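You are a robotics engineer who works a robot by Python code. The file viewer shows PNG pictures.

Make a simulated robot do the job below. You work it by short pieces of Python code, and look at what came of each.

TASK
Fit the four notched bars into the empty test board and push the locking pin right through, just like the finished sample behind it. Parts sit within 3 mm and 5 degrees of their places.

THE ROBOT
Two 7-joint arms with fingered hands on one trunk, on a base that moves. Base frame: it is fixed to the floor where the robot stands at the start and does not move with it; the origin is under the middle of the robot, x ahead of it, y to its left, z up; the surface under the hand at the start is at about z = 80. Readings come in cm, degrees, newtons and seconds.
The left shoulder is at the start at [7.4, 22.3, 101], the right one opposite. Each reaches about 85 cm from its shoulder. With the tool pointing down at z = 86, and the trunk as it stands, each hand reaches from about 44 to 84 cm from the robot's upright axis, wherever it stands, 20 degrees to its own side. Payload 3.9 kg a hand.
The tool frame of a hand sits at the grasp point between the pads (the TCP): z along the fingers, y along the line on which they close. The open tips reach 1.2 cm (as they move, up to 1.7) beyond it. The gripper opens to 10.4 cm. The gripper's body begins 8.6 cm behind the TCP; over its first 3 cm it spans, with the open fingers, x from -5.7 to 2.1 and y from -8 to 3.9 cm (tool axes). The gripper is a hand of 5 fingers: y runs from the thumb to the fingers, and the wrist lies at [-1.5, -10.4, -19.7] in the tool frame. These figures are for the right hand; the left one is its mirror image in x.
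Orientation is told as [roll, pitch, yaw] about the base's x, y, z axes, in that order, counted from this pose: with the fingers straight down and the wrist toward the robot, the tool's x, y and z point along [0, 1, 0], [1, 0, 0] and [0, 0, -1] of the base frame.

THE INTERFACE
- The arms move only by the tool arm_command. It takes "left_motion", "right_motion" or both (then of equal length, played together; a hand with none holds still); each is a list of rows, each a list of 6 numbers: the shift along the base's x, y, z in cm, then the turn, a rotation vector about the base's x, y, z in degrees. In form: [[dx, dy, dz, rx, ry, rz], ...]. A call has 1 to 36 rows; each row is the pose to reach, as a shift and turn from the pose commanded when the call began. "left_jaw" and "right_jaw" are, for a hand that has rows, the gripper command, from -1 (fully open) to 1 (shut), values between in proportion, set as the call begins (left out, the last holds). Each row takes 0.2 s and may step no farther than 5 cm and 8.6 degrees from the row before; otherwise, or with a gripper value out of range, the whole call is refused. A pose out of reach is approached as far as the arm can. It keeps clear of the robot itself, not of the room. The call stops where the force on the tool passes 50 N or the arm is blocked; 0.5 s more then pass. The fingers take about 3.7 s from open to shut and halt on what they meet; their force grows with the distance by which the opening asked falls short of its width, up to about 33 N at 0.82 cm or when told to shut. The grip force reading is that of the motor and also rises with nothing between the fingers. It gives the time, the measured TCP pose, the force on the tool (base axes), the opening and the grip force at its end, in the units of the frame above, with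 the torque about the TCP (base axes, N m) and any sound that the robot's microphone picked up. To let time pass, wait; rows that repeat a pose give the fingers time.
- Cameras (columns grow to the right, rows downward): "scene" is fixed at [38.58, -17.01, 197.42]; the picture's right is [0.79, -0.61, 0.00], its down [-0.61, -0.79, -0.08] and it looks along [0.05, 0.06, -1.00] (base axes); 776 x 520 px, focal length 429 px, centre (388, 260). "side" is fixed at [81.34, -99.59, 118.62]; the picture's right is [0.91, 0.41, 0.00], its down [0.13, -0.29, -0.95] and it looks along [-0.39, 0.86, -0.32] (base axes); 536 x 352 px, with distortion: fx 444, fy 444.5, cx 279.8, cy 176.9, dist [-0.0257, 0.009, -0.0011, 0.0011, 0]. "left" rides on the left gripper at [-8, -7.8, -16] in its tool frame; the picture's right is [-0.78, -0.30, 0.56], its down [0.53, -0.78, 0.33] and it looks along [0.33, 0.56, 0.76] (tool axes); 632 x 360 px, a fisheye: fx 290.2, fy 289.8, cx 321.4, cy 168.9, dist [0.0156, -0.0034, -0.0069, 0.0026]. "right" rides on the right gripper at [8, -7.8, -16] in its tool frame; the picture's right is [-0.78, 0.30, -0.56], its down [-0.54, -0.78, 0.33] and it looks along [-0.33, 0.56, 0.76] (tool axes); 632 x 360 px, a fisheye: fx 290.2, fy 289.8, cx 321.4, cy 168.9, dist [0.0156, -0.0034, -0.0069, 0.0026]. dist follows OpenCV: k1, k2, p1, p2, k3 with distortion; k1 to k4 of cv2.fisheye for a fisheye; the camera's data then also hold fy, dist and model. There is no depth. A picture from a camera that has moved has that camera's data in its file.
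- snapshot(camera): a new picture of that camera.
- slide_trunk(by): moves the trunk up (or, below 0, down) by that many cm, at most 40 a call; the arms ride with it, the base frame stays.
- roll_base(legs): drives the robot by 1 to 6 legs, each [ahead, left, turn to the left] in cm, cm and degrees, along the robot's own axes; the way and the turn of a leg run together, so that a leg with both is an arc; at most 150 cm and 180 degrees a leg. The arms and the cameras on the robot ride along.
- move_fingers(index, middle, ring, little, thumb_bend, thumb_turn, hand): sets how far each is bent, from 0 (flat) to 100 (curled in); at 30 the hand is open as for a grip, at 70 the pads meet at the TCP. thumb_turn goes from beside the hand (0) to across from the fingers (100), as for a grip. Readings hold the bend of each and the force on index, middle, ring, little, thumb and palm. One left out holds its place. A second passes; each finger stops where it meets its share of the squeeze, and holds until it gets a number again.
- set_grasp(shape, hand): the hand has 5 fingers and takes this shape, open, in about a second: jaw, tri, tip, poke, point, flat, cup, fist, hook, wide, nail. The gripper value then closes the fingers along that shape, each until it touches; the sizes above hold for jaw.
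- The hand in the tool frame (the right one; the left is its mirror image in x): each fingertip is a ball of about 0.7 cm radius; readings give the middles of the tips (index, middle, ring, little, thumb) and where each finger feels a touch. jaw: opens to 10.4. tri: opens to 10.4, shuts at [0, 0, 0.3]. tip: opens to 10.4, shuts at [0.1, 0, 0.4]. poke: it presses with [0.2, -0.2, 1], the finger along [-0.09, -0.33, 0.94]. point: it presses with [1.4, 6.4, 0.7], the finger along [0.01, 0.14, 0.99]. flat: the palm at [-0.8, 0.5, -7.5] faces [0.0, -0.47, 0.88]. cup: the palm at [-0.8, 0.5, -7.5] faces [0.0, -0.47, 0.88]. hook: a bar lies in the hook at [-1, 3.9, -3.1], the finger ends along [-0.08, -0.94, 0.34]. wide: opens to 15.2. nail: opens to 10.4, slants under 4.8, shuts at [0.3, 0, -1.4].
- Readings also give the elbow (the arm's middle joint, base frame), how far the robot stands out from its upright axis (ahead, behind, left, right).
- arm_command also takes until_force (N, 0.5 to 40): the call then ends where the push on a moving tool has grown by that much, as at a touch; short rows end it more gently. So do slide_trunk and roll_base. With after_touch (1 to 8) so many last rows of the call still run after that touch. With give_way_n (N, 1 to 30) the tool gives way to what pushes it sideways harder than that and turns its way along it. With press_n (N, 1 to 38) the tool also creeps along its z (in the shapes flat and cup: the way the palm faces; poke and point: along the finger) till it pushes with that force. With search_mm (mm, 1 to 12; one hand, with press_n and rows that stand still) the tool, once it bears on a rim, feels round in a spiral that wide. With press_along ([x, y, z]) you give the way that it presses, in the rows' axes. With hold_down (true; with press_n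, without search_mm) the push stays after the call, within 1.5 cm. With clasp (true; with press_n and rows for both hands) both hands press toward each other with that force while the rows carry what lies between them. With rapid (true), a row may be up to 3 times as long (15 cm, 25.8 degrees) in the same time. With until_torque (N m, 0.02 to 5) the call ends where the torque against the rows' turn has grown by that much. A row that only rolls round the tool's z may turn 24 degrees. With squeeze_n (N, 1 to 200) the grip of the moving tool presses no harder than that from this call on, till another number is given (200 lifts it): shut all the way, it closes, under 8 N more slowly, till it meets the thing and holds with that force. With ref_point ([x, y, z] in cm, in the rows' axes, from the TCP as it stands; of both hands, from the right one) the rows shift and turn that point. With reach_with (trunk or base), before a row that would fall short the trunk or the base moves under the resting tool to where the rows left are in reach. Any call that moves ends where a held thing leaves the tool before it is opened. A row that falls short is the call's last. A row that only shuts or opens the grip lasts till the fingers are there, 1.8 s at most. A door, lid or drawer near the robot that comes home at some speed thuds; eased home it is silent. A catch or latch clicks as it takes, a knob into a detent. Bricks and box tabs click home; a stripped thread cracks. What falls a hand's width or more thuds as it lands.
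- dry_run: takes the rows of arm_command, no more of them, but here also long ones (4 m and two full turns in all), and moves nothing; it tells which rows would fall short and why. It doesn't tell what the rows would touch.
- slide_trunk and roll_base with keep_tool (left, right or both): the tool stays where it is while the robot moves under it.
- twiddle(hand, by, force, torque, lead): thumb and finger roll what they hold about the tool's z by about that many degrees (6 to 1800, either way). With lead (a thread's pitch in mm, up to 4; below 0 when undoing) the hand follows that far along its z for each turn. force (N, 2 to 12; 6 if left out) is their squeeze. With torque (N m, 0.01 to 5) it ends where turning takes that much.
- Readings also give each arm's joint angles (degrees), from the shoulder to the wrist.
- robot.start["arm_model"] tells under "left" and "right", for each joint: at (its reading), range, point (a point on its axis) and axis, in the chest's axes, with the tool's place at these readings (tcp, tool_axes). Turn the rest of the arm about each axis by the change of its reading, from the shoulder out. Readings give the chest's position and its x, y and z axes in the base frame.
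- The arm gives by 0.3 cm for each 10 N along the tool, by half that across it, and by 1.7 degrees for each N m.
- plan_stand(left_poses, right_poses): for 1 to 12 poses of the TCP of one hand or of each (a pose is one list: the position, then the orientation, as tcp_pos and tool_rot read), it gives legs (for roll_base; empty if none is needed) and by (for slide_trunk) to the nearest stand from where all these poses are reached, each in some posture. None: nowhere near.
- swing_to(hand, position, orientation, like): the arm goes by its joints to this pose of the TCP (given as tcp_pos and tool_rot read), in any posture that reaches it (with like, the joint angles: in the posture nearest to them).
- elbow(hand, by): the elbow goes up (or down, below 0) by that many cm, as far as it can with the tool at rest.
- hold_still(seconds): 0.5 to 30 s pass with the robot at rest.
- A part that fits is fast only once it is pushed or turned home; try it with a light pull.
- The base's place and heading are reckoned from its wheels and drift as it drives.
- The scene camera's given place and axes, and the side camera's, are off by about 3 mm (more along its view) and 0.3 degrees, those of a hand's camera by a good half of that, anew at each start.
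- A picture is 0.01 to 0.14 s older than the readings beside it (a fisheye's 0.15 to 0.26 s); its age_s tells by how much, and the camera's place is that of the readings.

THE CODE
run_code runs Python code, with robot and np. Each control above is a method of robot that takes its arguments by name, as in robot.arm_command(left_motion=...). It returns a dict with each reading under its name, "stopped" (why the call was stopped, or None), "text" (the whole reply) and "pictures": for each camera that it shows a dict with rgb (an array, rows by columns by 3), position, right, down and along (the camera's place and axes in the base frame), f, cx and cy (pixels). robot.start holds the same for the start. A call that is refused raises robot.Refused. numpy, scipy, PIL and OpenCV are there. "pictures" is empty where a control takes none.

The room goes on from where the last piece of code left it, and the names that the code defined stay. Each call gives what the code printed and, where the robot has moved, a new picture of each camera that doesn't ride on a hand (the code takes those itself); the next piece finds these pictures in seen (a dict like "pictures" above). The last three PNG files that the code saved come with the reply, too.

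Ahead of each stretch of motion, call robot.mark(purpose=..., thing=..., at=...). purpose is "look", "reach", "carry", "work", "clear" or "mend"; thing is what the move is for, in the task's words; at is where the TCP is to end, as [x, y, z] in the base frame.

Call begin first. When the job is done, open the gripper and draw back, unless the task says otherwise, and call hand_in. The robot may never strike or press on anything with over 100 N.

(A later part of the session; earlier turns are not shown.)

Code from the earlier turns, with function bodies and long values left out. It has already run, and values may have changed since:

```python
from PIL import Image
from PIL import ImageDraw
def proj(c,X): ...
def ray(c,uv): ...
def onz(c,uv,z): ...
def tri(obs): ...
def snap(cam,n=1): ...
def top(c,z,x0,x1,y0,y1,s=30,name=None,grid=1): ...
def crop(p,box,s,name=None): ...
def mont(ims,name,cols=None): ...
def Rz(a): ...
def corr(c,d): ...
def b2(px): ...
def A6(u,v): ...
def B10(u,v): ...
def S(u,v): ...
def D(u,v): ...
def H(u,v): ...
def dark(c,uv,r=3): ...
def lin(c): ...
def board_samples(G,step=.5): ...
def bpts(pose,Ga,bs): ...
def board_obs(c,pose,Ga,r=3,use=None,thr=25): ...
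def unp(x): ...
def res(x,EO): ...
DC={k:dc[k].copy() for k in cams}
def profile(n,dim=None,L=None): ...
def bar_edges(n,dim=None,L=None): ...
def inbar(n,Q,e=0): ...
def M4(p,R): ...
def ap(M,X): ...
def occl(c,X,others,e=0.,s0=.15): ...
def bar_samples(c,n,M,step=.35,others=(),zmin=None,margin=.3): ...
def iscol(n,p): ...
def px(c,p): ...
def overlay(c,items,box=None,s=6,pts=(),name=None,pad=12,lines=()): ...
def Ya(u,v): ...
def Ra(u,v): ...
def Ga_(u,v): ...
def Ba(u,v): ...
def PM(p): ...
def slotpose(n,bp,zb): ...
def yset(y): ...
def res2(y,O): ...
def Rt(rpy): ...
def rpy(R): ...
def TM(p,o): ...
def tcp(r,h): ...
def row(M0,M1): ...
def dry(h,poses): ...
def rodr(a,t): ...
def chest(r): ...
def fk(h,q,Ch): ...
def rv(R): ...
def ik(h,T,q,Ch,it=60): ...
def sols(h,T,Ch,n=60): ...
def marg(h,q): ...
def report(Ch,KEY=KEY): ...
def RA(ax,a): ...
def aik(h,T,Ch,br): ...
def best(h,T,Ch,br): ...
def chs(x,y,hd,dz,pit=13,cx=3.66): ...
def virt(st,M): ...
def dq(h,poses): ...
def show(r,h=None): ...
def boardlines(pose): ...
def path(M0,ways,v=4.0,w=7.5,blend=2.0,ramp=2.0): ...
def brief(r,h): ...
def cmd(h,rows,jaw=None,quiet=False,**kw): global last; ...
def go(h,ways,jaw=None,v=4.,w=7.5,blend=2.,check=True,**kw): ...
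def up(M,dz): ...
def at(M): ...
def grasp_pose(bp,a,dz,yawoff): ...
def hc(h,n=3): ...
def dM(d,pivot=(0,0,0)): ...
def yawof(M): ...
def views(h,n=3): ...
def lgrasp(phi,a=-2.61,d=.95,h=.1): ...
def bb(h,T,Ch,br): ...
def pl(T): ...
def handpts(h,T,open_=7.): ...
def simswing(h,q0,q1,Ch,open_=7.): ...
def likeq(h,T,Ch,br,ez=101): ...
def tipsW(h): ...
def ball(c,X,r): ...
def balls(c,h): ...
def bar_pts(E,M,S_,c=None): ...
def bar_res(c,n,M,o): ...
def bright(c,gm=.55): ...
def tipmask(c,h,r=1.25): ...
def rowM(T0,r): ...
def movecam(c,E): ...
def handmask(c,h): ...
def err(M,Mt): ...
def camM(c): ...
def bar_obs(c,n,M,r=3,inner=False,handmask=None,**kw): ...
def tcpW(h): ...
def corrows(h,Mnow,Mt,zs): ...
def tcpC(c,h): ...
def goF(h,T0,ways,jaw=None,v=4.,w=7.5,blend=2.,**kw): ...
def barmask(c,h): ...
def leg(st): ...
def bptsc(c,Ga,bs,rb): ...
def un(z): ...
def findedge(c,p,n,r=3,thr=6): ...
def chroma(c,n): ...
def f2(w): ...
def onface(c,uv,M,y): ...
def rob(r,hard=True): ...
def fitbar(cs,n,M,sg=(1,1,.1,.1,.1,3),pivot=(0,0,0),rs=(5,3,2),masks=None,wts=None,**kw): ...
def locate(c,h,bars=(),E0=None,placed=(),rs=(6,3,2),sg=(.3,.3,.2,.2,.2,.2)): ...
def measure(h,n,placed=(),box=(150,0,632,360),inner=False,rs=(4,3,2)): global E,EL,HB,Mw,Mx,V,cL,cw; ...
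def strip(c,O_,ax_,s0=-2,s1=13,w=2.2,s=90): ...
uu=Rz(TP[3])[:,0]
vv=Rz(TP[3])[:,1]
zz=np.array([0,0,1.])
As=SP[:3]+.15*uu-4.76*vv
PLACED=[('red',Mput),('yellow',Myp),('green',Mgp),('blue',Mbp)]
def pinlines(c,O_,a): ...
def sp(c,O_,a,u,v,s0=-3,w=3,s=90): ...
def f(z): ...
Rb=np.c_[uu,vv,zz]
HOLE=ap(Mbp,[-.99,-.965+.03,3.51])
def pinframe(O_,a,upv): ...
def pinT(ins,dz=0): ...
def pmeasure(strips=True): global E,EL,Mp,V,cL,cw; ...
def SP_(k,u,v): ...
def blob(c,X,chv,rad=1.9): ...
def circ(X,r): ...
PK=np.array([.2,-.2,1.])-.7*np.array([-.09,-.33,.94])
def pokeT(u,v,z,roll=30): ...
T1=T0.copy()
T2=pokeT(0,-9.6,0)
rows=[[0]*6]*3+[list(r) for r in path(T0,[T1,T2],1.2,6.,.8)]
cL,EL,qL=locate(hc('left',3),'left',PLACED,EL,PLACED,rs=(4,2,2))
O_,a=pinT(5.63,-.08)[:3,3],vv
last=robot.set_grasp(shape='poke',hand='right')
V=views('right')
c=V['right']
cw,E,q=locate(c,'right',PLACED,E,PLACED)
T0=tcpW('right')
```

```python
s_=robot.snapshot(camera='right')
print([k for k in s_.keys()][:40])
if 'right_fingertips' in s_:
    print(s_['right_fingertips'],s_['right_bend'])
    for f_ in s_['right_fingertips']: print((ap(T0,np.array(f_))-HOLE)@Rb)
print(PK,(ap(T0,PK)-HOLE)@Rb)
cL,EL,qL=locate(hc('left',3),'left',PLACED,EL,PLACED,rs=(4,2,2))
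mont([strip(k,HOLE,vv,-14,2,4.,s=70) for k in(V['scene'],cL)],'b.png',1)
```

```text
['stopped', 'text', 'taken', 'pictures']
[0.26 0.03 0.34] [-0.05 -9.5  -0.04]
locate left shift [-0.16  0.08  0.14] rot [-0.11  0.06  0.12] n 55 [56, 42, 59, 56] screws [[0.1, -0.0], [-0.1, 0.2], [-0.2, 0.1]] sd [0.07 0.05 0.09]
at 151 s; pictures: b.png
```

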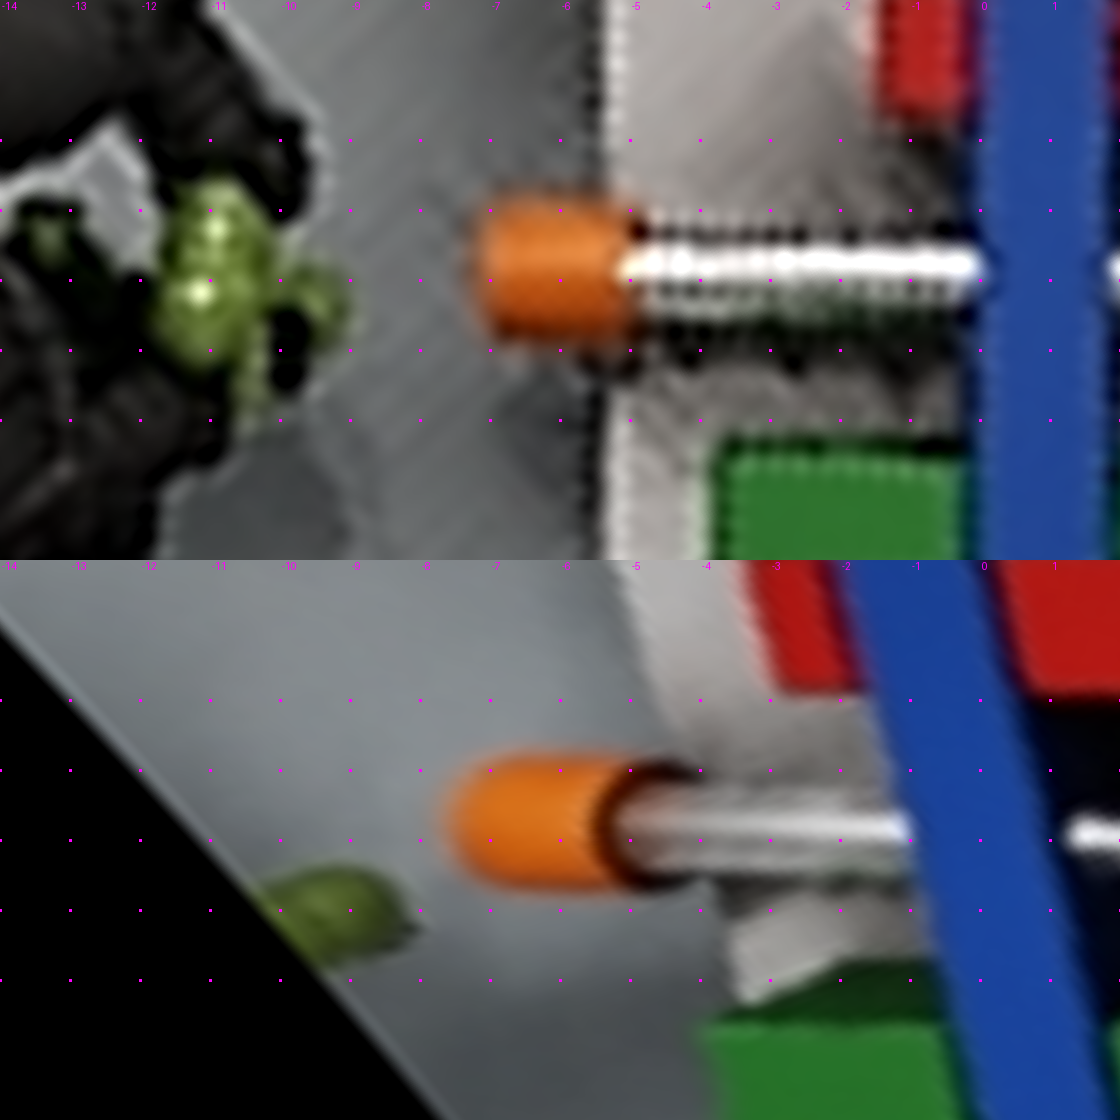

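```python
PK=np.array([.04,.44,.42])
T0=tcpW('right')
W_=[(-.08,-9.1,-.3),(-.13,-8.5,-.32),(-.13,-8.,-.32),(-.12,-7.6,-.28),(-.09,-7.25,-.2),(-.06,-6.9,-.08),(-.03,-6.55,.03),(0,-6.25,.12)]
rows=[row(T0,pokeT(*w_)) for w_ in W_]
robot.mark(purpose='work',thing='locking pin',at=at(pokeT(0,-2.9,.12)))
cmd('right',rows,until_force=2.5)
def pm2(ins):
    global V,cw,E,cL,EL,T0
    V=views('right');c=V['right']
    cw,E,q=locate(c,'right',PLACED,E,PLACED)
    cL,EL,qL=locate(hc('left',3),'left',PLACED,EL,PLACED,rs=(4,2,2))
    T0=tcpW('right');print('ball',(ap(T0,PK)-HOLE)@Rb,(ap(T0,np.array(last['right_fingertips'][0]))-HOLE)@Rb)
    O_,a=pinT(ins,-.08)[:3,3],vv
    overlay(cw,PLACED,box=(60,0,480,330),s=3,pts=q,lines=pinlines(cw,O_,a),name='a.png')
    mont([strip(k,HOLE-.08*zz,vv,-8,12,1.7,s=80) for k in(cw,V['scene'],cL,V['side'])],'b.png',1)
pm2(7.15)
```

```text
t 152.8 stopped: None {'tcp_pos': [42.98, -24.51, 85.2], 'tool_rot': [29.7, 0.1, 9.5], 'wrist_force': [0.6, -0.1, 0.2], 'ft_torque': [0.03, -0.02, 0.03], 'grip_width': 0.0, 'grip_force': 0.0, 'bend': [71.0, 93.0, 95.0, 96.0, 100.0, 100.0], 'finger forces': [0.2, 0.0, 0.0, 0.0, 0.0, 0.0], 'fingertips': [[0.16, 0.13, 0.28], [-0.9, -0.38, -4.76], [-2.51, -0.64, -5.59], [-3.77, -0.89, -6.12], [0.57, -0.36, -4.09]], 'joint angles': [91.1, 48.0, -75.0, 129.9, 46.7, -78.5, 107.7], 'elbow': [40.93, -66.23, 96.61]} {"right joints allow a turn about the tool's z of": [80.0, -60.0], 'chest position': [-2.75, -37.21, 101.72]}
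locate right shift [-0.1   0.13 -0.23] rot [0.07 0.12 0.24] n 103 [57, 48, 53, 56] screws [[-0.3, 0.3], [-0.0, 0.4], [-0.0, 0.2], [0.0, 0.4]] sd [0.01 0.02 0.03]
locate left shift [-0.16  0.06  0.14] rot [-0.1   0.05  0.12] n 54 [56, 43, 59, 56] screws [[0.1, 0.0], [-0.1, 0.3], [-0.2, 0.1]] sd [0.07 0.05 0.09]
ball [-0.03 -6.49  0.05] [-0.34 -6.46  0.24]
at 153 s; pictures: scene, side, a.png, b.png
```

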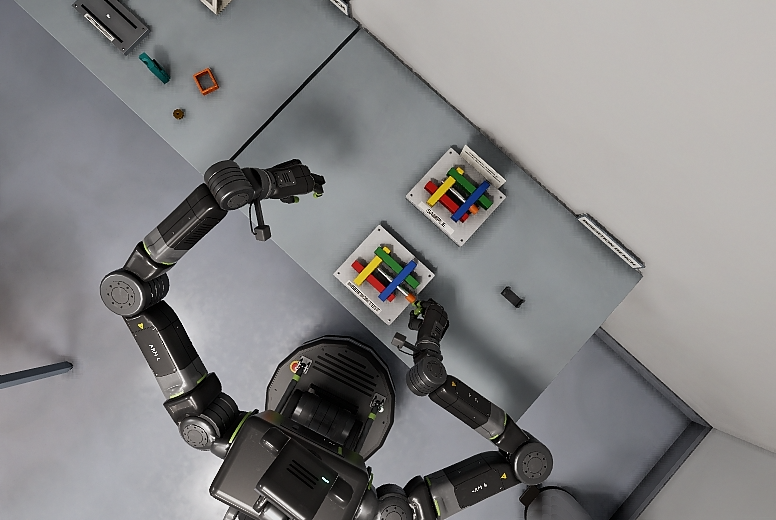

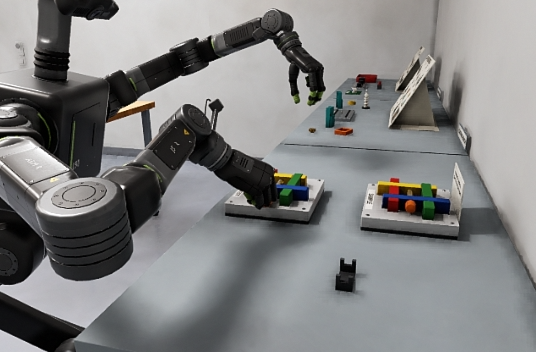

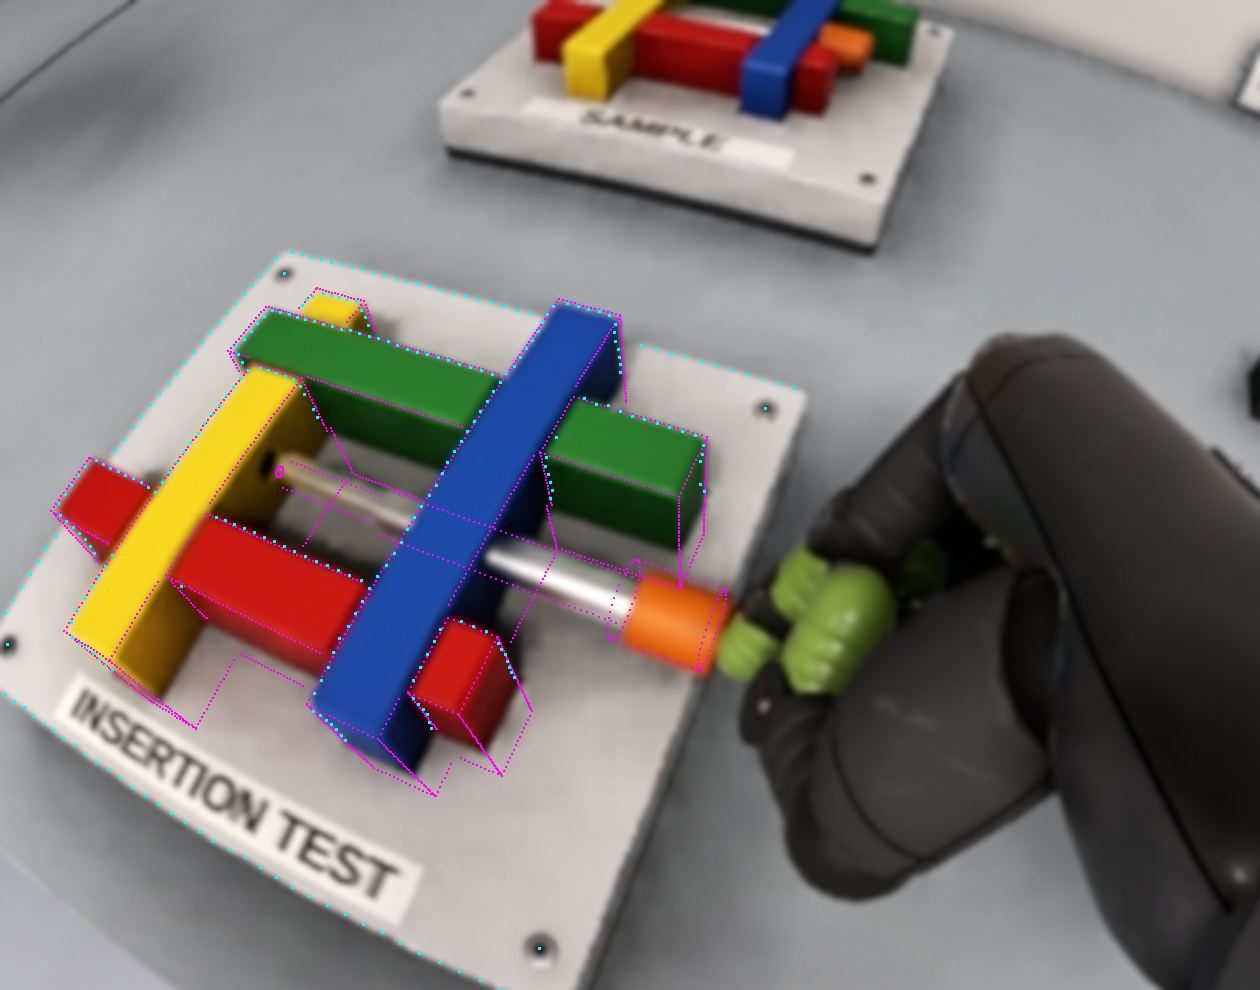

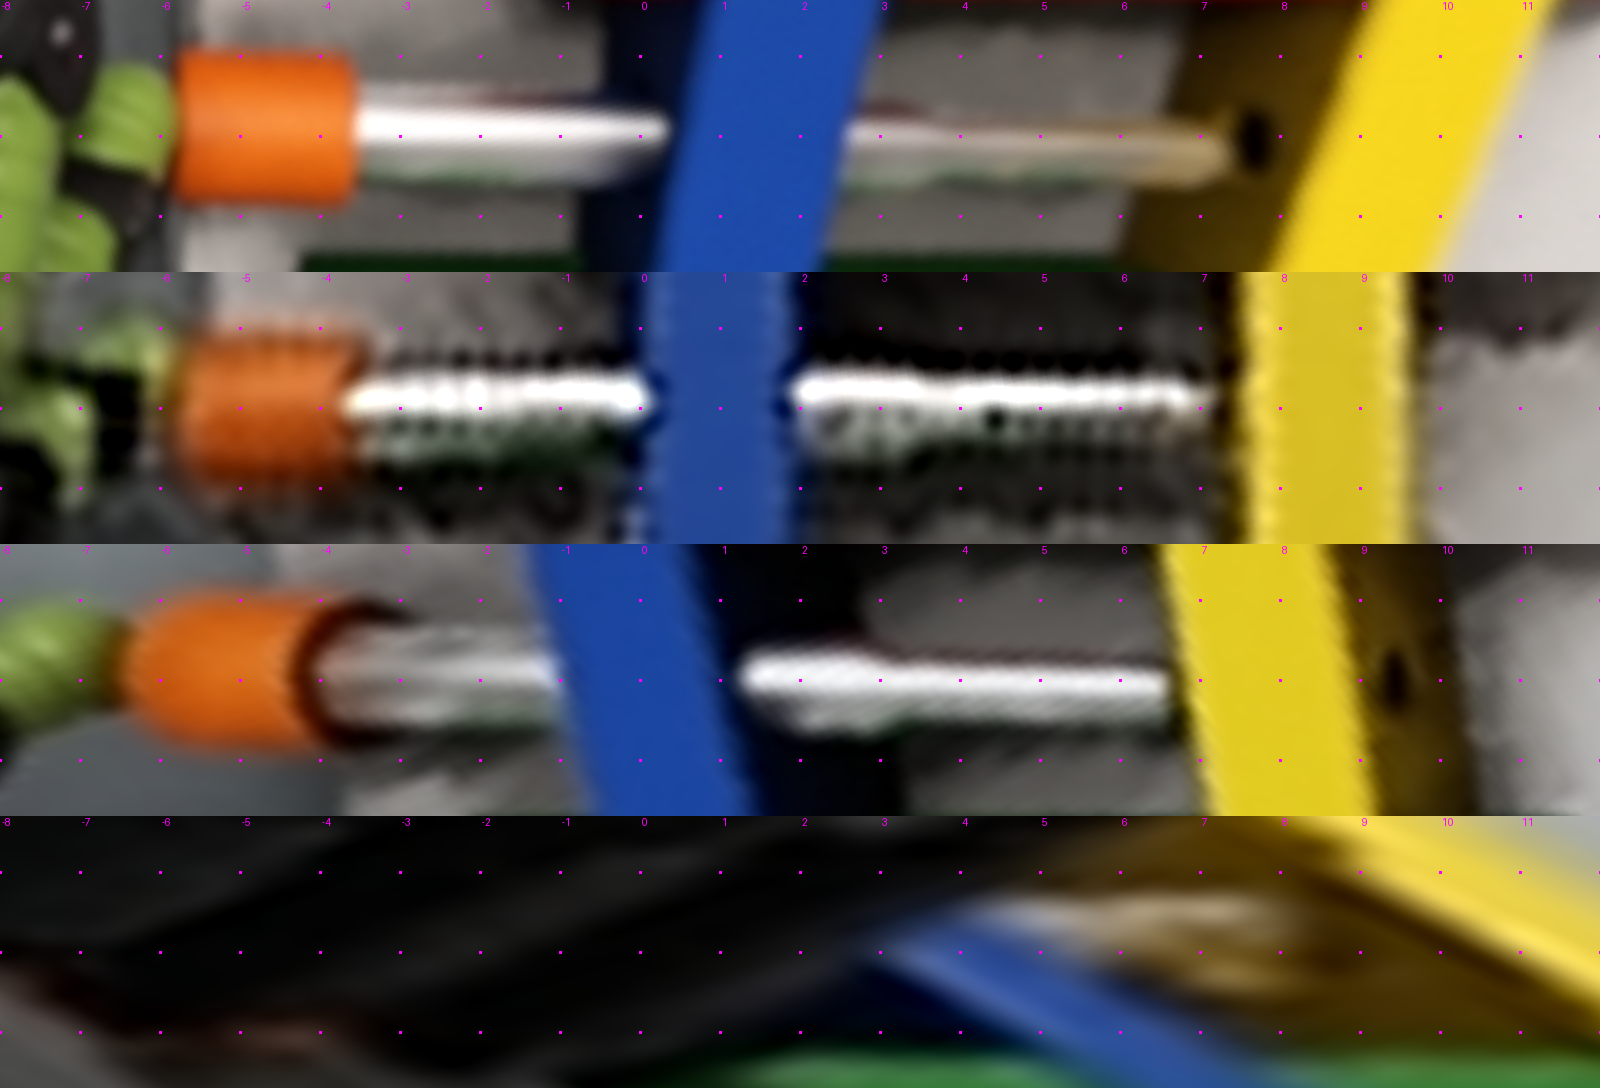

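```python
def circ(v,r,u=0,z=0):
    t=np.linspace(0,2*np.pi,40)[:,None];return HOLE+v*vv+(u+r*np.cos(t))*uu+(z+r*np.sin(t))*zz
ims=[]
for k,w_ in((cw,16),(corr(snap('side',4),DC['side']),16)):
    p=proj(k,HOLE+7.3*vv);box=(int(p[0])-w_,int(p[1])-w_,int(p[0])+w_,int(p[1])+w_);s=28
    im=crop(k,box,s);im=Image.fromarray((255*(np.array(im)/255.)**.7).astype(np.uint8));d=ImageDraw.Draw(im)
    for X,col in((circ(7.55,.65,.05,-.08),(255,0,255)),(circ(6.7,.375,.03,.28),(0,255,255)),(circ(6.95,.2,.03,.3),(0,255,255))):
        for u,v in (proj(k,X)-box[:2])*s:d.rectangle((u-1,v-1,u+1,v+1),fill=col)
    ims.append(im)
mont(ims,'a.png',2)
print((cw['position']-HOLE)@Rb,(cL['position']-HOLE)@Rb,(V['scene']['position']-HOLE)@Rb)
```

```text
[-8.3  -8.05 18.21] [-9.75 26.39 31.02] [ -3.53   1.16 112.97]
at 153 s; pictures: a.png
```

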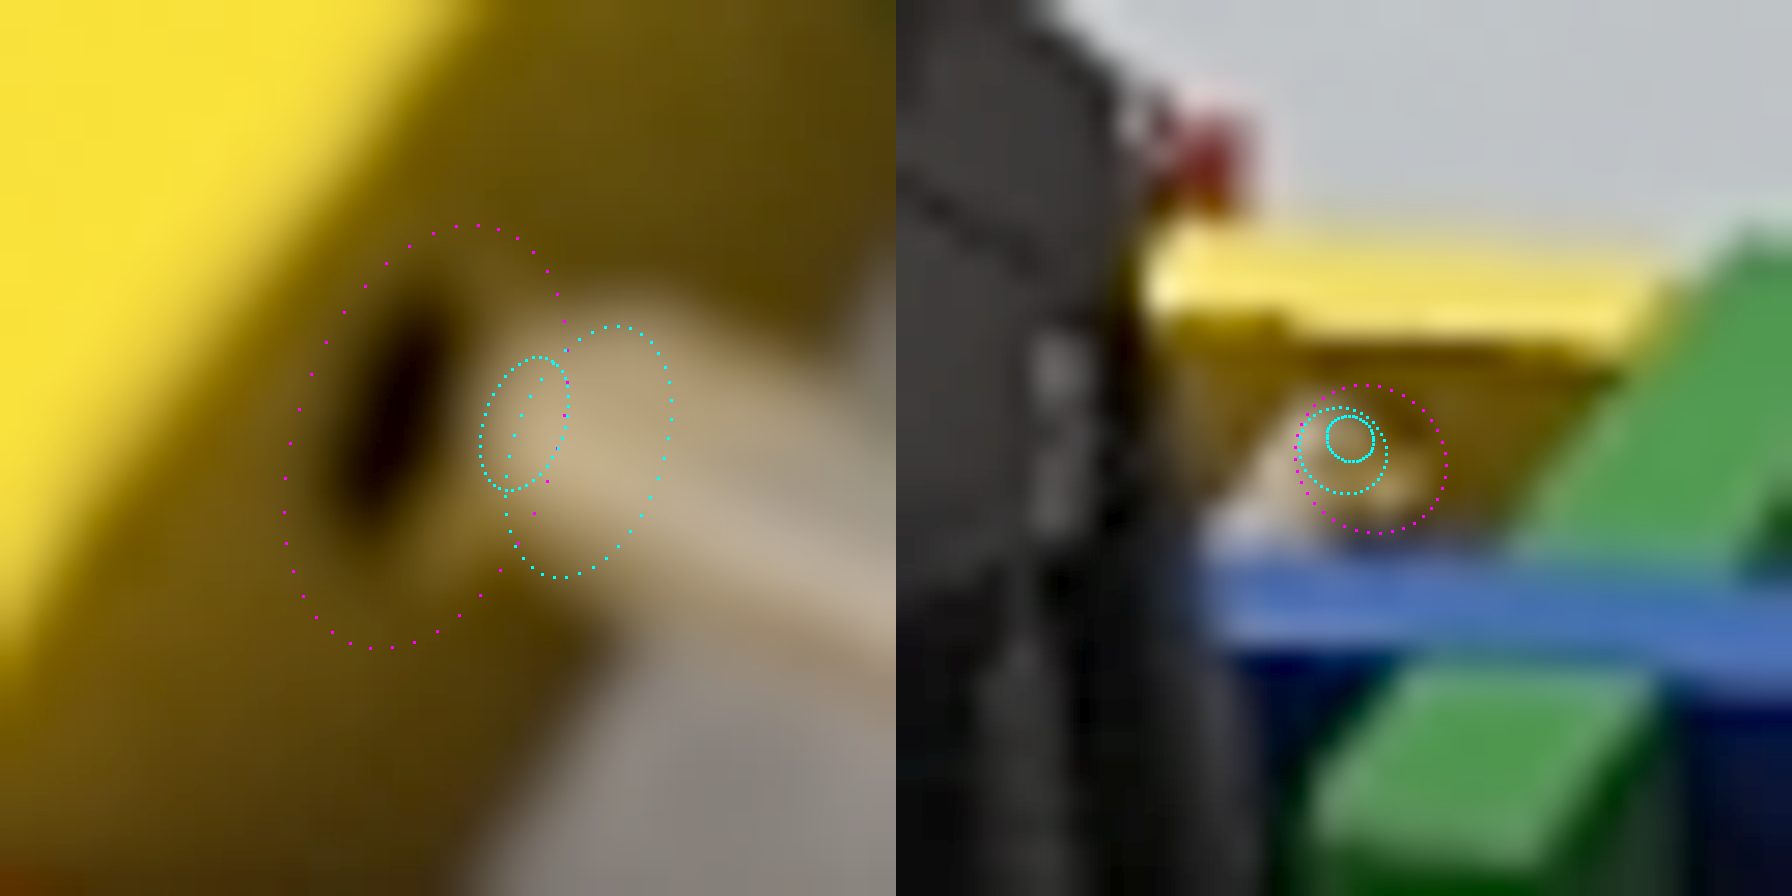

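```python
D_=[(0,.2,.05),(0,.42,.19),(0,.65,.33),(0,.9,.41),(0,1.25,.42),(0,1.7,.42),(0,2.15,.42),(0,2.6,.42),(0,3.0,.42),(0,3.3,.42),(0,3.5,.42),(0,3.65,.42),(0,3.8,.42),(0,3.95,.42),(0,4.1,.42)]
rows=[list(Rb@np.array(d_))+[0,0,0] for d_ in D_]
cmd('right',rows,until_force=3.)
print([l for l in last['text'].splitlines() if 'sound' in l or 'click' in l])
pm2(10.5)
```

```text
t 156.0 stopped: stopped in row 13 (right hand): the force on the tool changed by as much as was asked; the commanded pose now lies on the row's line, as far along as the tool got {'tcp_pos': [42.41, -21.03, 85.6], 'tool_rot': [29.7, 0.1, 9.5], 'wrist_force': [0.4, -1.9, 0.1], 'ft_torque': [-0.01, 0.01, 0.0], 'grip_width': 0.0, 'grip_force': 0.1, 'bend': [71.0, 93.0, 95.0, 96.0, 100.0, 100.0], 'finger forces': [1.3, 0.1, 0.0, 0.0, 0.1, 0.1], 'fingertips': [[0.16, 0.13, 0.28], [-0.9, -0.38, -4.76], [-2.51, -0.64, -5.59], [-3.77, -0.89, -6.12], [0.57, -0.36, -4.09]], 'touch': [[0.53, 0.39, 1.1], None, None, None, None], 'joint angles': [91.8, 40.7, -75.1, 126.2, 45.5, -81.8, 109.4], 'elbow': [42.28, -62.42, 96.34]} {"right joints allow a turn about the tool's z of": [80.0, -60.0], 'chest position': [-2.75, -37.22, 101.72], 'stopped in row 13 (right hand)': "the force on the tool changed by as much as was asked; the commanded pose now lies on the row's line, as far along as the tool got"}
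[]
locate right shift [ 0.01  0.2  -0.02] rot [0.09 0.02 0.2 ] n 102 [51, 48, 37, 46] screws [[-0.2, 0.2], [0.1, 0.2], [-0.1, 0.3]] sd [0.01 0.02 0.03]
locate left shift [-0.16  0.08  0.14] rot [-0.1   0.05  0.13] n 54 [57, 43, 56, 56] screws [[0.1, 0.0], [-0.2, 0.4], [-0.2, 0.1]] sd [0.07 0.05 0.09]
ball [ 0.01 -2.81  0.58] [-0.3  -2.77  0.76]
at 156 s; pictures: scene, side, a.png, b.png
```

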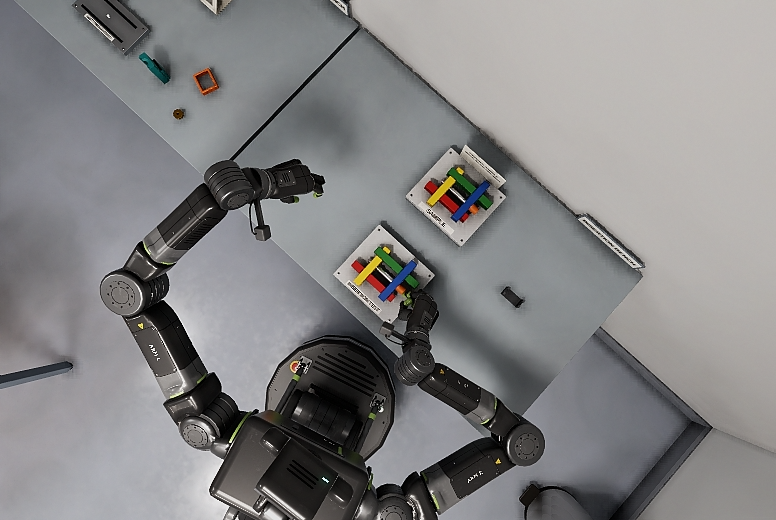

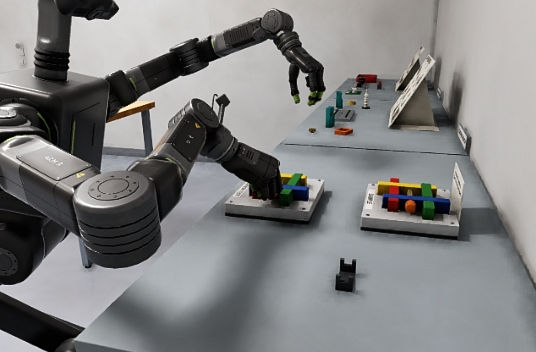

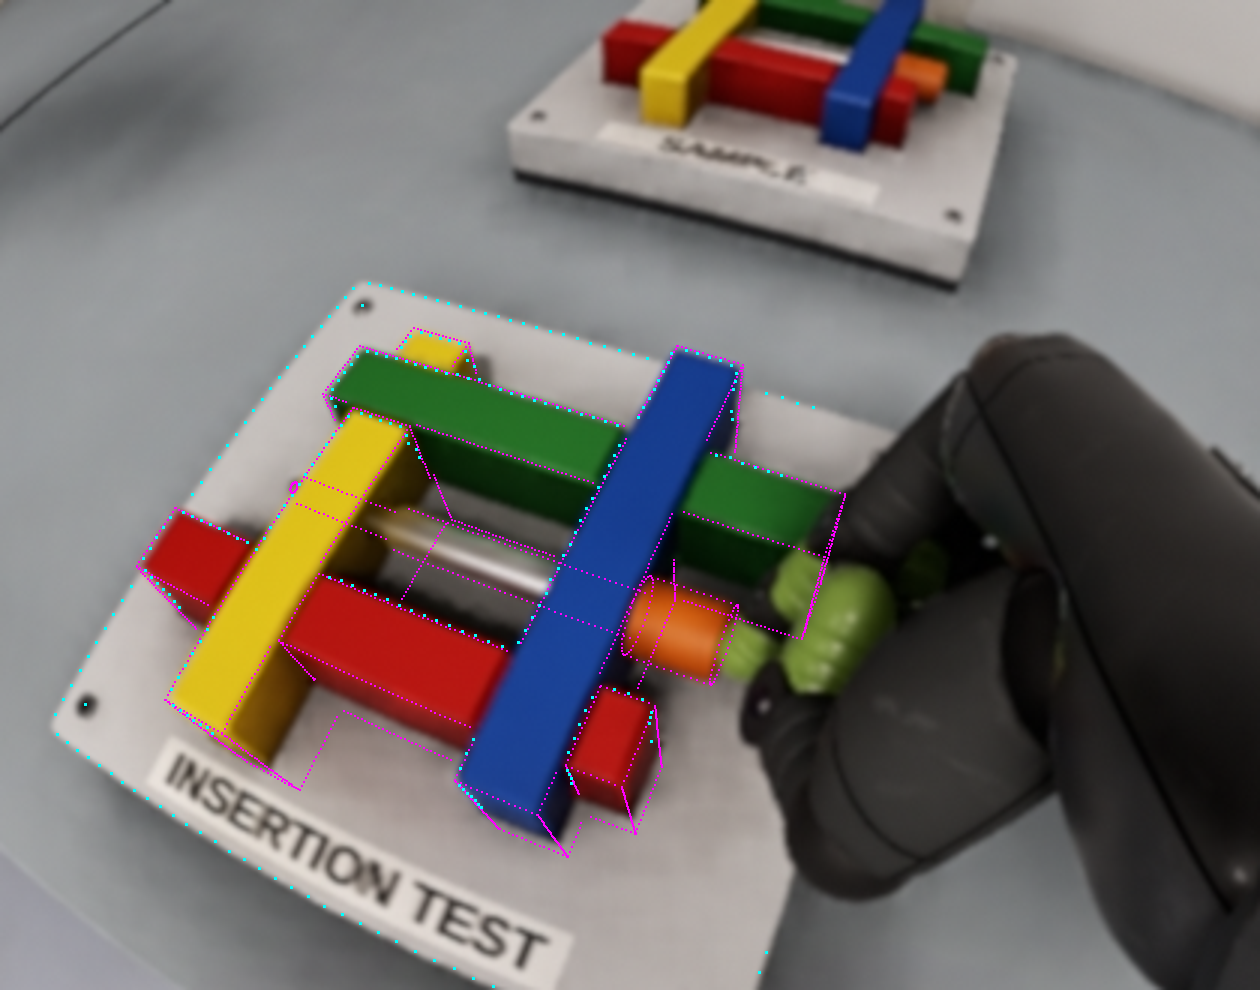

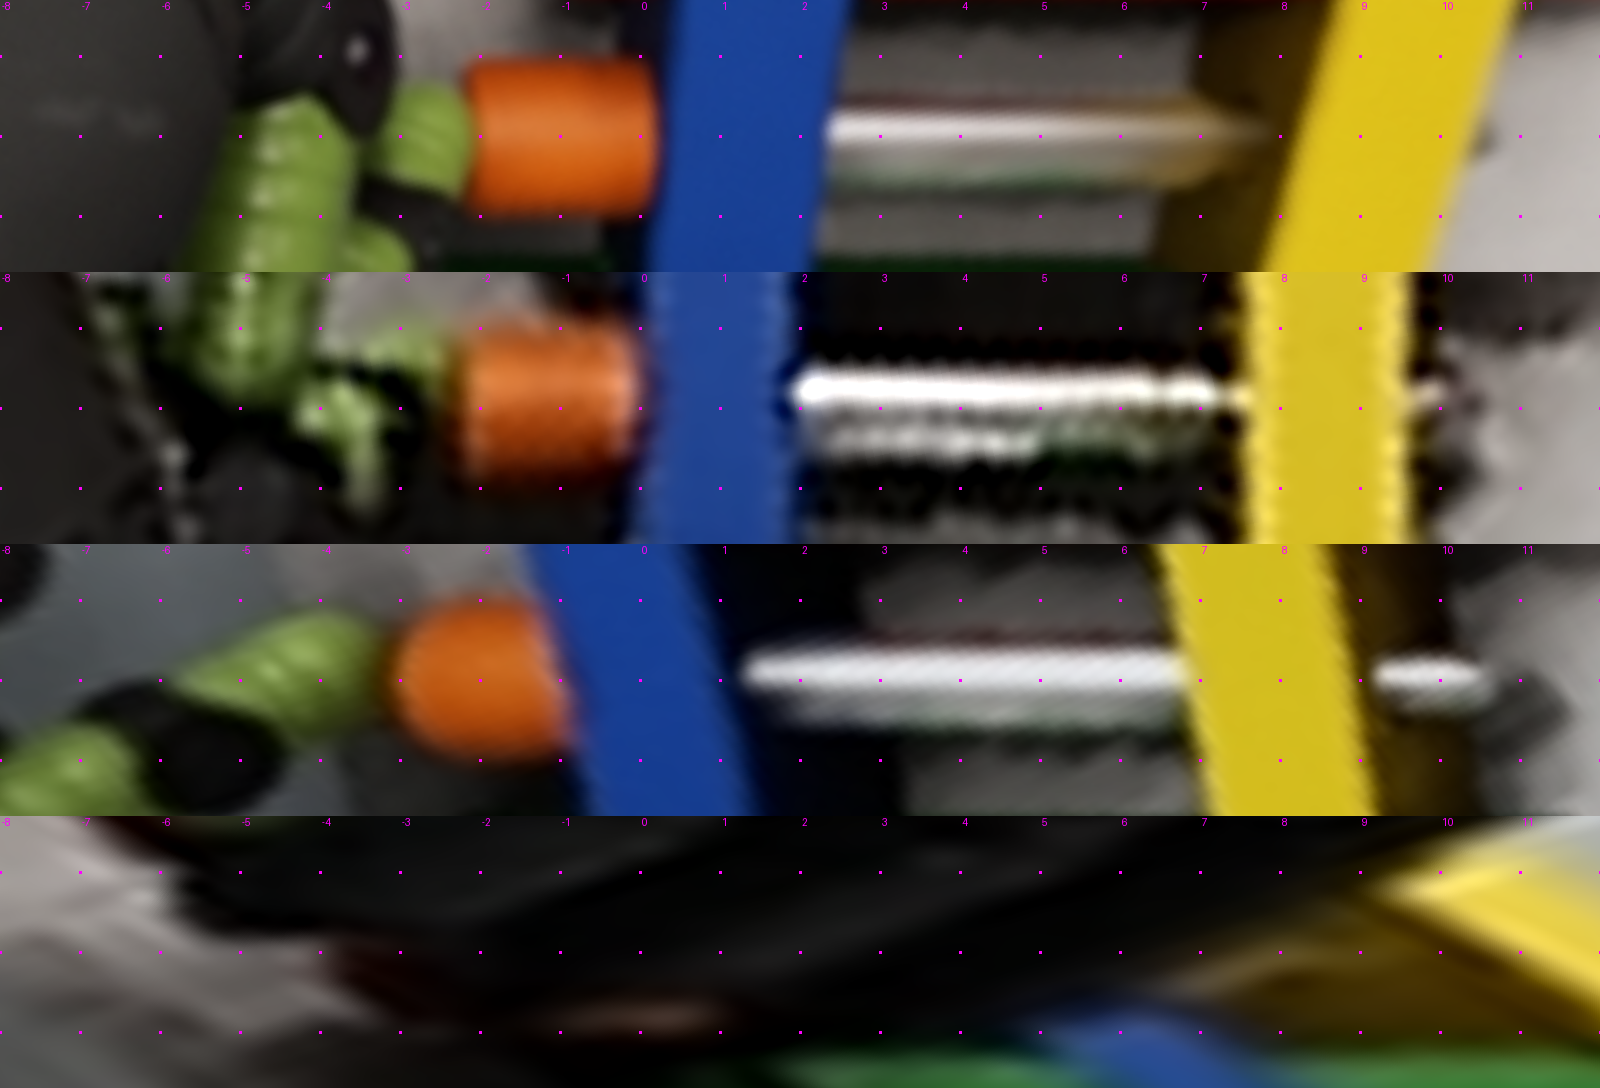

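```python
print(As,(As-HOLE)@Rb)
sc_=corr(snap('scene',5),DC['scene'])
mont([strip(sc_,HOLE,vv,-5,13,1.7,s=80),strip(sc_,As,vv,-5,13,1.7,s=80),strip(cL,HOLE,vv,-5,13,1.7,s=80),strip(cL,As,vv,-5,13,1.7,s=80),strip(cw,As,vv,-5,13,1.7,s=80)],'b.png',1)
for n,M in PLACED:
    r_=fitbar([V['scene'],cL],n,M,sg=(.3,.3,.3,.5,1,1),zmin=83.45,others=[o for o in PLACED if o[0]!=n])
crop(cL,(0,0,632,360),3,'a.png')
```

```text
[ 70.86 -12.79  84.71] [28.86 -0.03  0.  ]
red fit d [ 0.01 -0.01 -0.07 -0.09  0.36 -0.14] n [62, 57] med px 0.11 sd [0.08 0.04 0.1  0.49 0.73 0.26]
yellow fit d [-0.01  0.07  0.02  0.04 -0.36  0.22] n [53, 51] med px 0.16 sd [0.05 0.06 0.07 0.49 0.7  0.46]
green fit d [ 0.05 -0.05 -0.06 -0.04  0.29  0.22] n [50, 49] med px 0.19 sd [0.08 0.05 0.1  0.49 0.7  0.37]
blue fit d [-0.04  0.03  0.03 -0.    0.13  0.05] n [84, 56] med px 0.12 sd [0.05 0.05 0.05 0.49 0.58 0.39]
at 156 s; pictures: b.png, a.png
```

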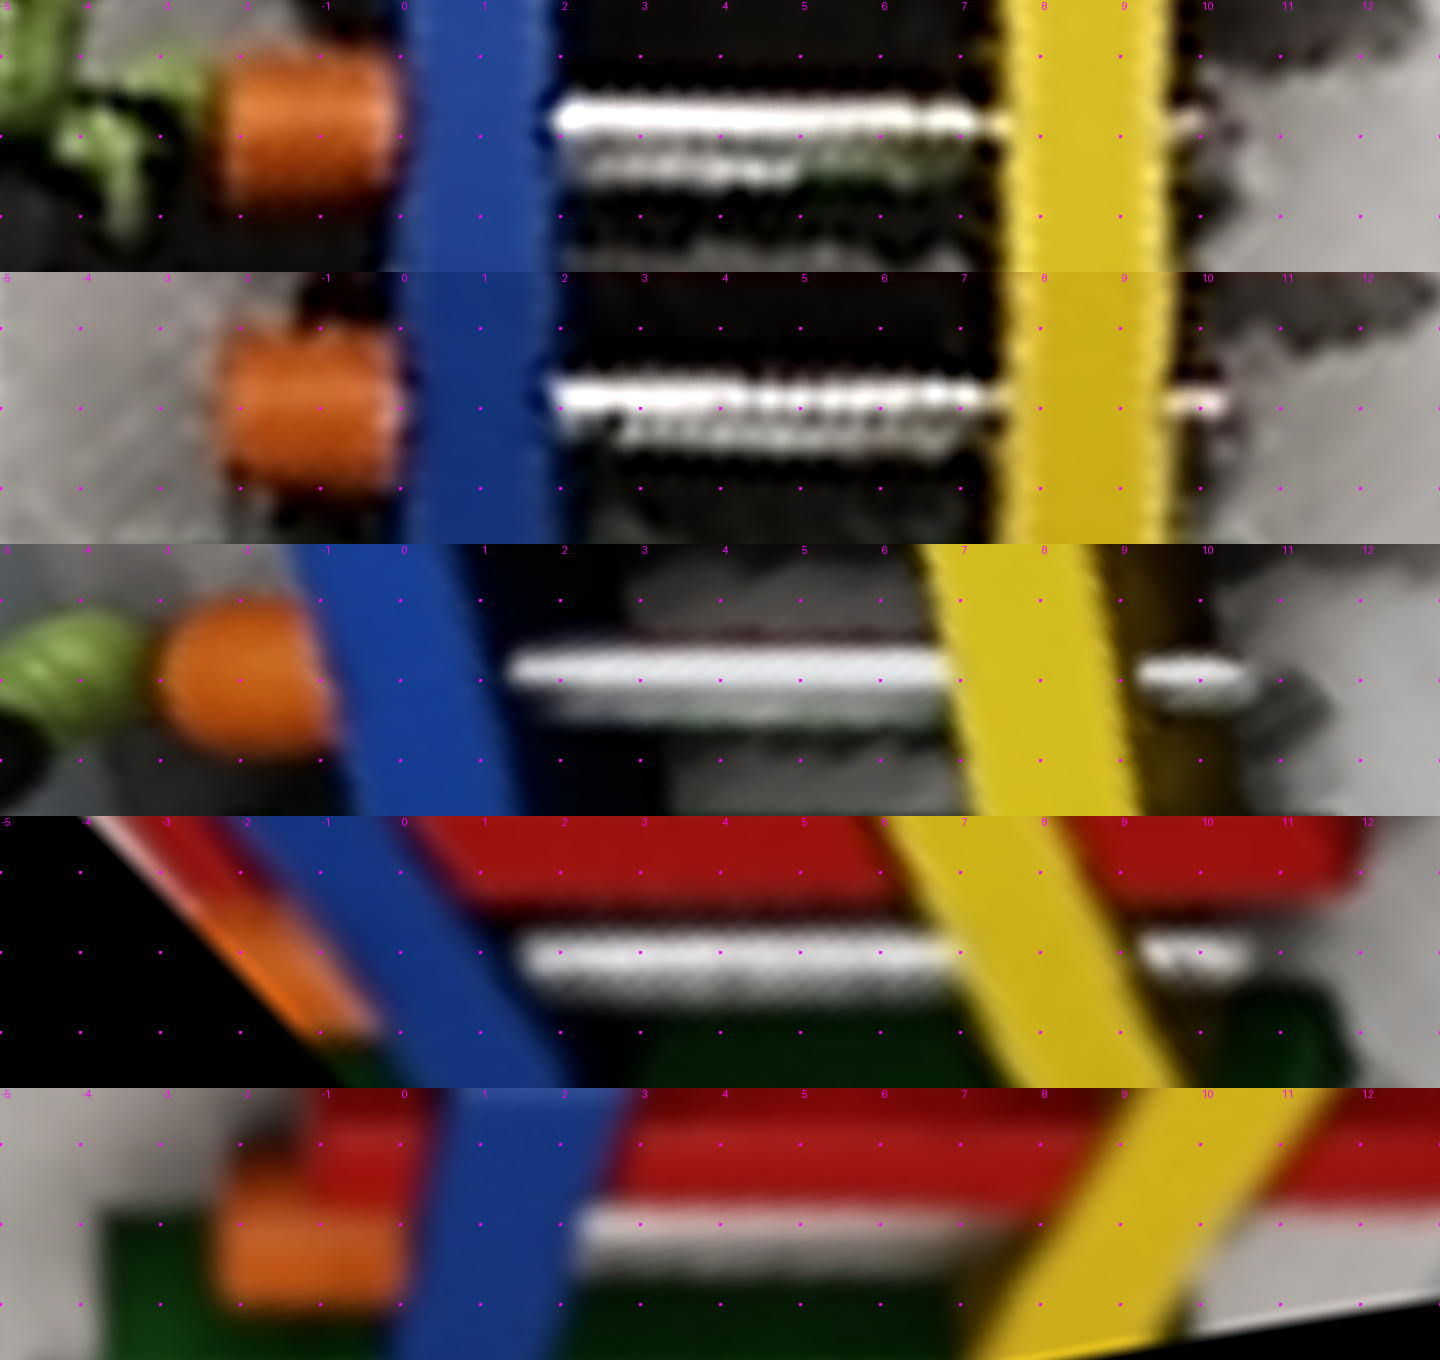

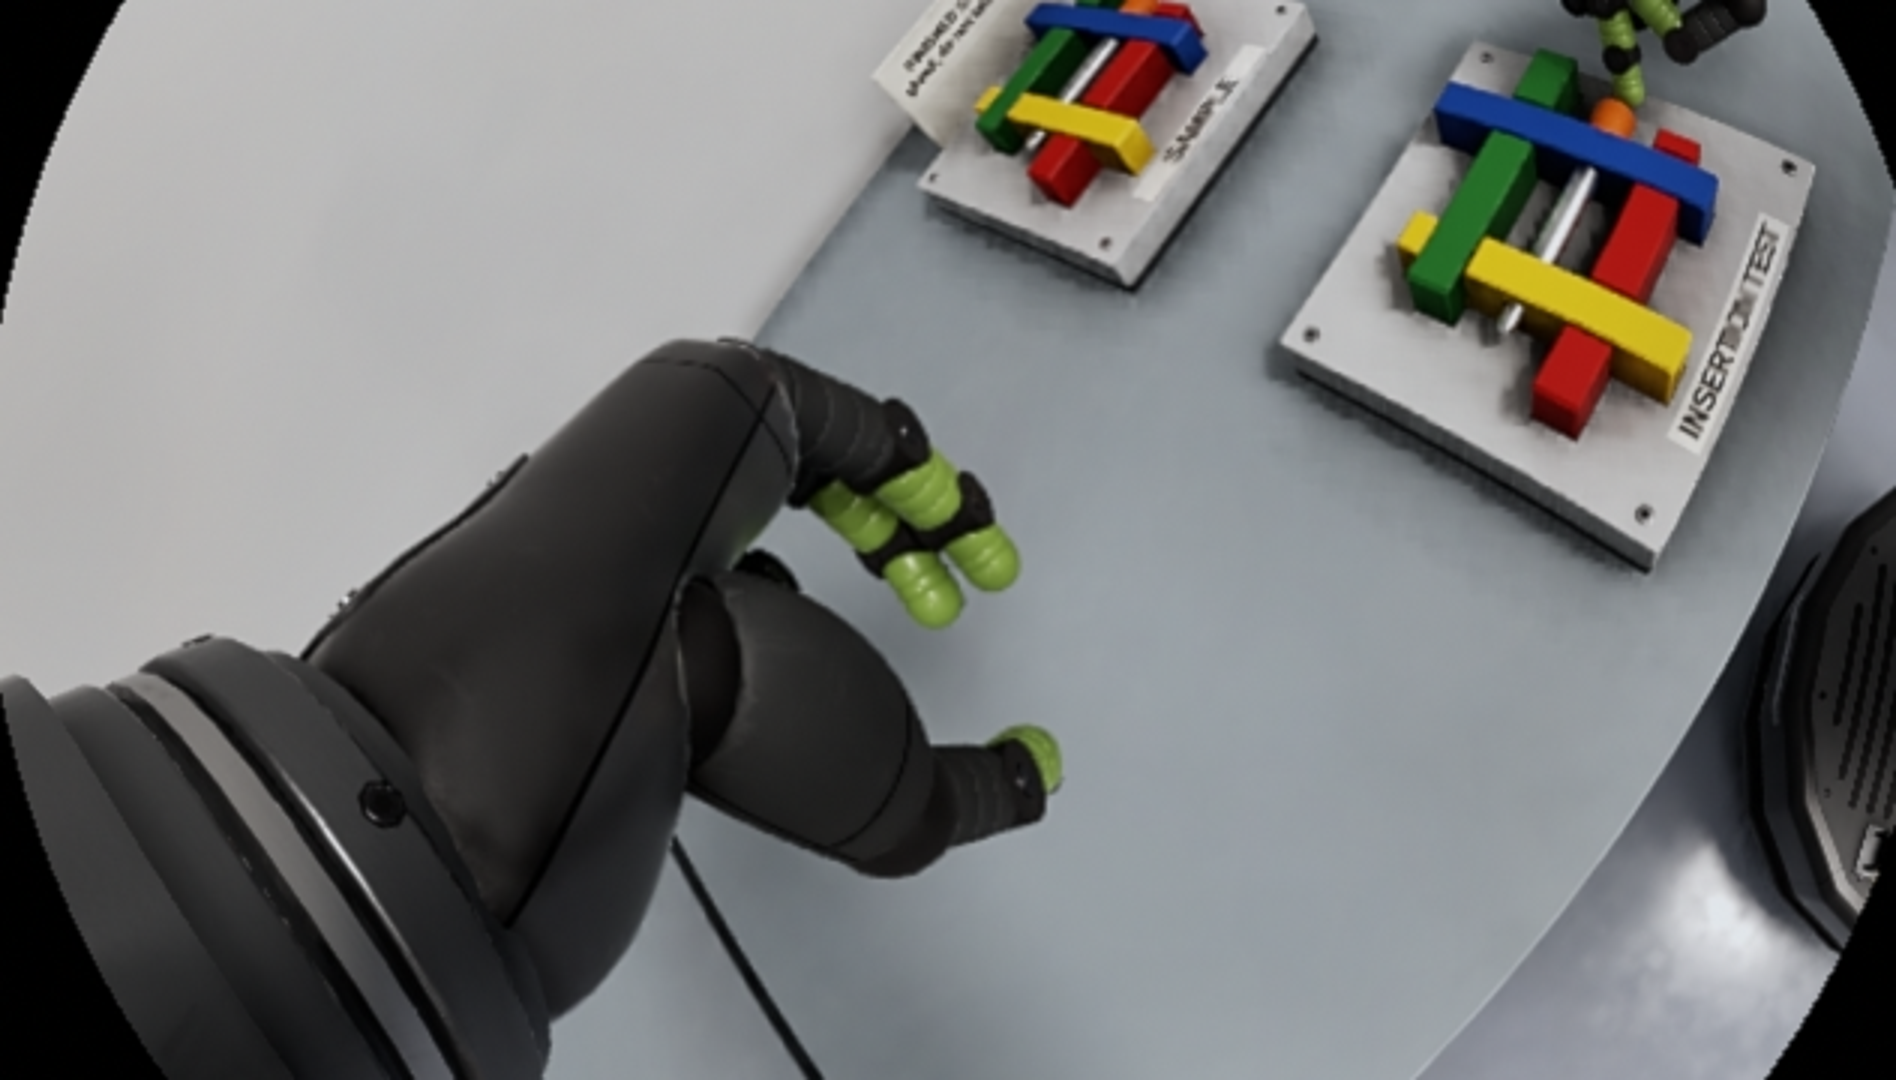

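```python
T0=tcp(last,'right')
T1=T0.copy();T1[:3,3]+=-3*vv+.5*zz
T2=TM([42.5,-32,99],[15,0,9.7])
robot.mark(purpose='clear',thing='locking pin',at=at(T2))
goF('right',T0,[T1,T2],v=3.,blend=1.5)
last=robot.set_grasp(shape='jaw',hand='right');brief(last,'right')
V=views('right');c=V['right']
cw,E,q=locate(c,'right',PLACED,E,PLACED)
cL,EL,qL=locate(hc('left',3),'left',PLACED,EL,PLACED,rs=(4,2,2))
for n,M in PLACED:
    r_=fitbar([V['side'],V['scene'],cL],n,M,sg=(.3,.3,.3,.5,1,1),zmin=83.45,others=[o for o in PLACED if o[0]!=n])
mont([strip(V['scene'],HOLE,vv,-5,13,1.7,s=80),strip(V['scene'],As,vv,-5,13,1.7,s=80),strip(cL,HOLE,vv,-5,13,1.7,s=80),strip(cw,HOLE,vv,-5,13,1.7,s=80)],'b.png',1)
mont([crop(V['side'],(210,130,480,300),3.5),crop(V['scene'],(320,130,540,340),4)],'a.png',2)
```

```text
t 158.0 stopped: None {'tcp_pos': [42.73, -31.88, 98.94], 'tool_rot': [15.3, -0.4, 9.6], 'wrist_force': [0.2, -0.5, 0.4], 'ft_torque': [-0.01, 0.01, 0.0], 'grip_width': 0.0, 'grip_force': 0.1, 'bend': [71.0, 93.0, 95.0, 96.0, 100.0, 100.0], 'finger forces': [0.0, 0.0, 0.0, 0.0, 0.1, 0.0], 'fingertips': [[0.16, 0.13, 0.28], [-0.9, -0.38, -4.76], [-2.51, -0.64, -5.59], [-3.77, -0.89, -6.12], [0.57, -0.36, -4.09]], 'joint angles': [112.3, 49.0, -63.9, 126.2, 75.7, -101.1, 93.1], 'elbow': [40.61, -67.06, 105.32]} {"right joints allow a turn about the tool's z of": [120.0, -240.0], 'chest position': [-2.76, -37.08, 101.75]}
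t 158.9 stopped: None {'tcp_pos': [42.72, -31.83, 98.9], 'tool_rot': [15.4, -0.4, 9.6], 'wrist_force': [0.0, 0.3, -0.4], 'ft_torque': [-0.01, 0.01, 0.02], 'grip_width': 9.3, 'grip_force': 0.1, 'bend': [33.0, 35.0, 34.0, 43.0, 36.0, 98.0], 'finger forces': [0.0, 0.0, 0.0, 0.0, 0.0, 0.1], 'fingertips': [[0.36, 5.32, 0.36], [-1.02, 5.23, 0.4], [-2.67, 5.37, 0.09], [-4.34, 4.6, -1.32], [0.01, -5.61, 0.23]], 'joint angles': [112.3, 48.9, -63.9, 126.2, 75.6, -101.0, 93.1], 'elbow': [40.61, -67.06, 105.32]} {'chest position': [-2.74, -37.08, 101.75]}
locate right shift [0.06 0.17 0.02] rot [0.01 0.07 0.22] n 66 [58, 39, 49, 50] screws [[-0.1, 0.0], [-0.1, 0.2], [0.1, -0.1], [0.0, -0.0]] sd [0.06 0.05 0.08]
locate left shift [-0.16  0.07  0.14] rot [-0.1   0.06  0.12] n 59 [57, 42, 59, 56] screws [[0.1, 0.0], [-0.1, 0.3], [-0.2, 0.1]] sd [0.07 0.05 0.09]
red fit d [ 0.06  0.    0.01 -0.06  0.06 -0.16] n [35, 63, 58] med px 0.16 sd [0.05 0.04 0.05 0.48 0.47 0.24]
yellow fit d [-0.01  0.09  0.06  0.07 -0.23  0.05] n [43, 54, 51] med px 0.17 sd [0.04 0.04 0.04 0.49 0.5  0.41]
green fit d [ 0.09 -0.    0.03 -0.02  0.44  0.01] n [37, 52, 59] med px 0.18 sd [0.06 0.04 0.05 0.49 0.47 0.25]
blue fit d [-0.02  0.07  0.08  0.12  0.03  0.16] n [51, 84, 56] med px 0.15 sd [0.04 0.04 0.03 0.49 0.4  0.35]
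at 159 s; pictures: scene, side, b.png, a.png
```

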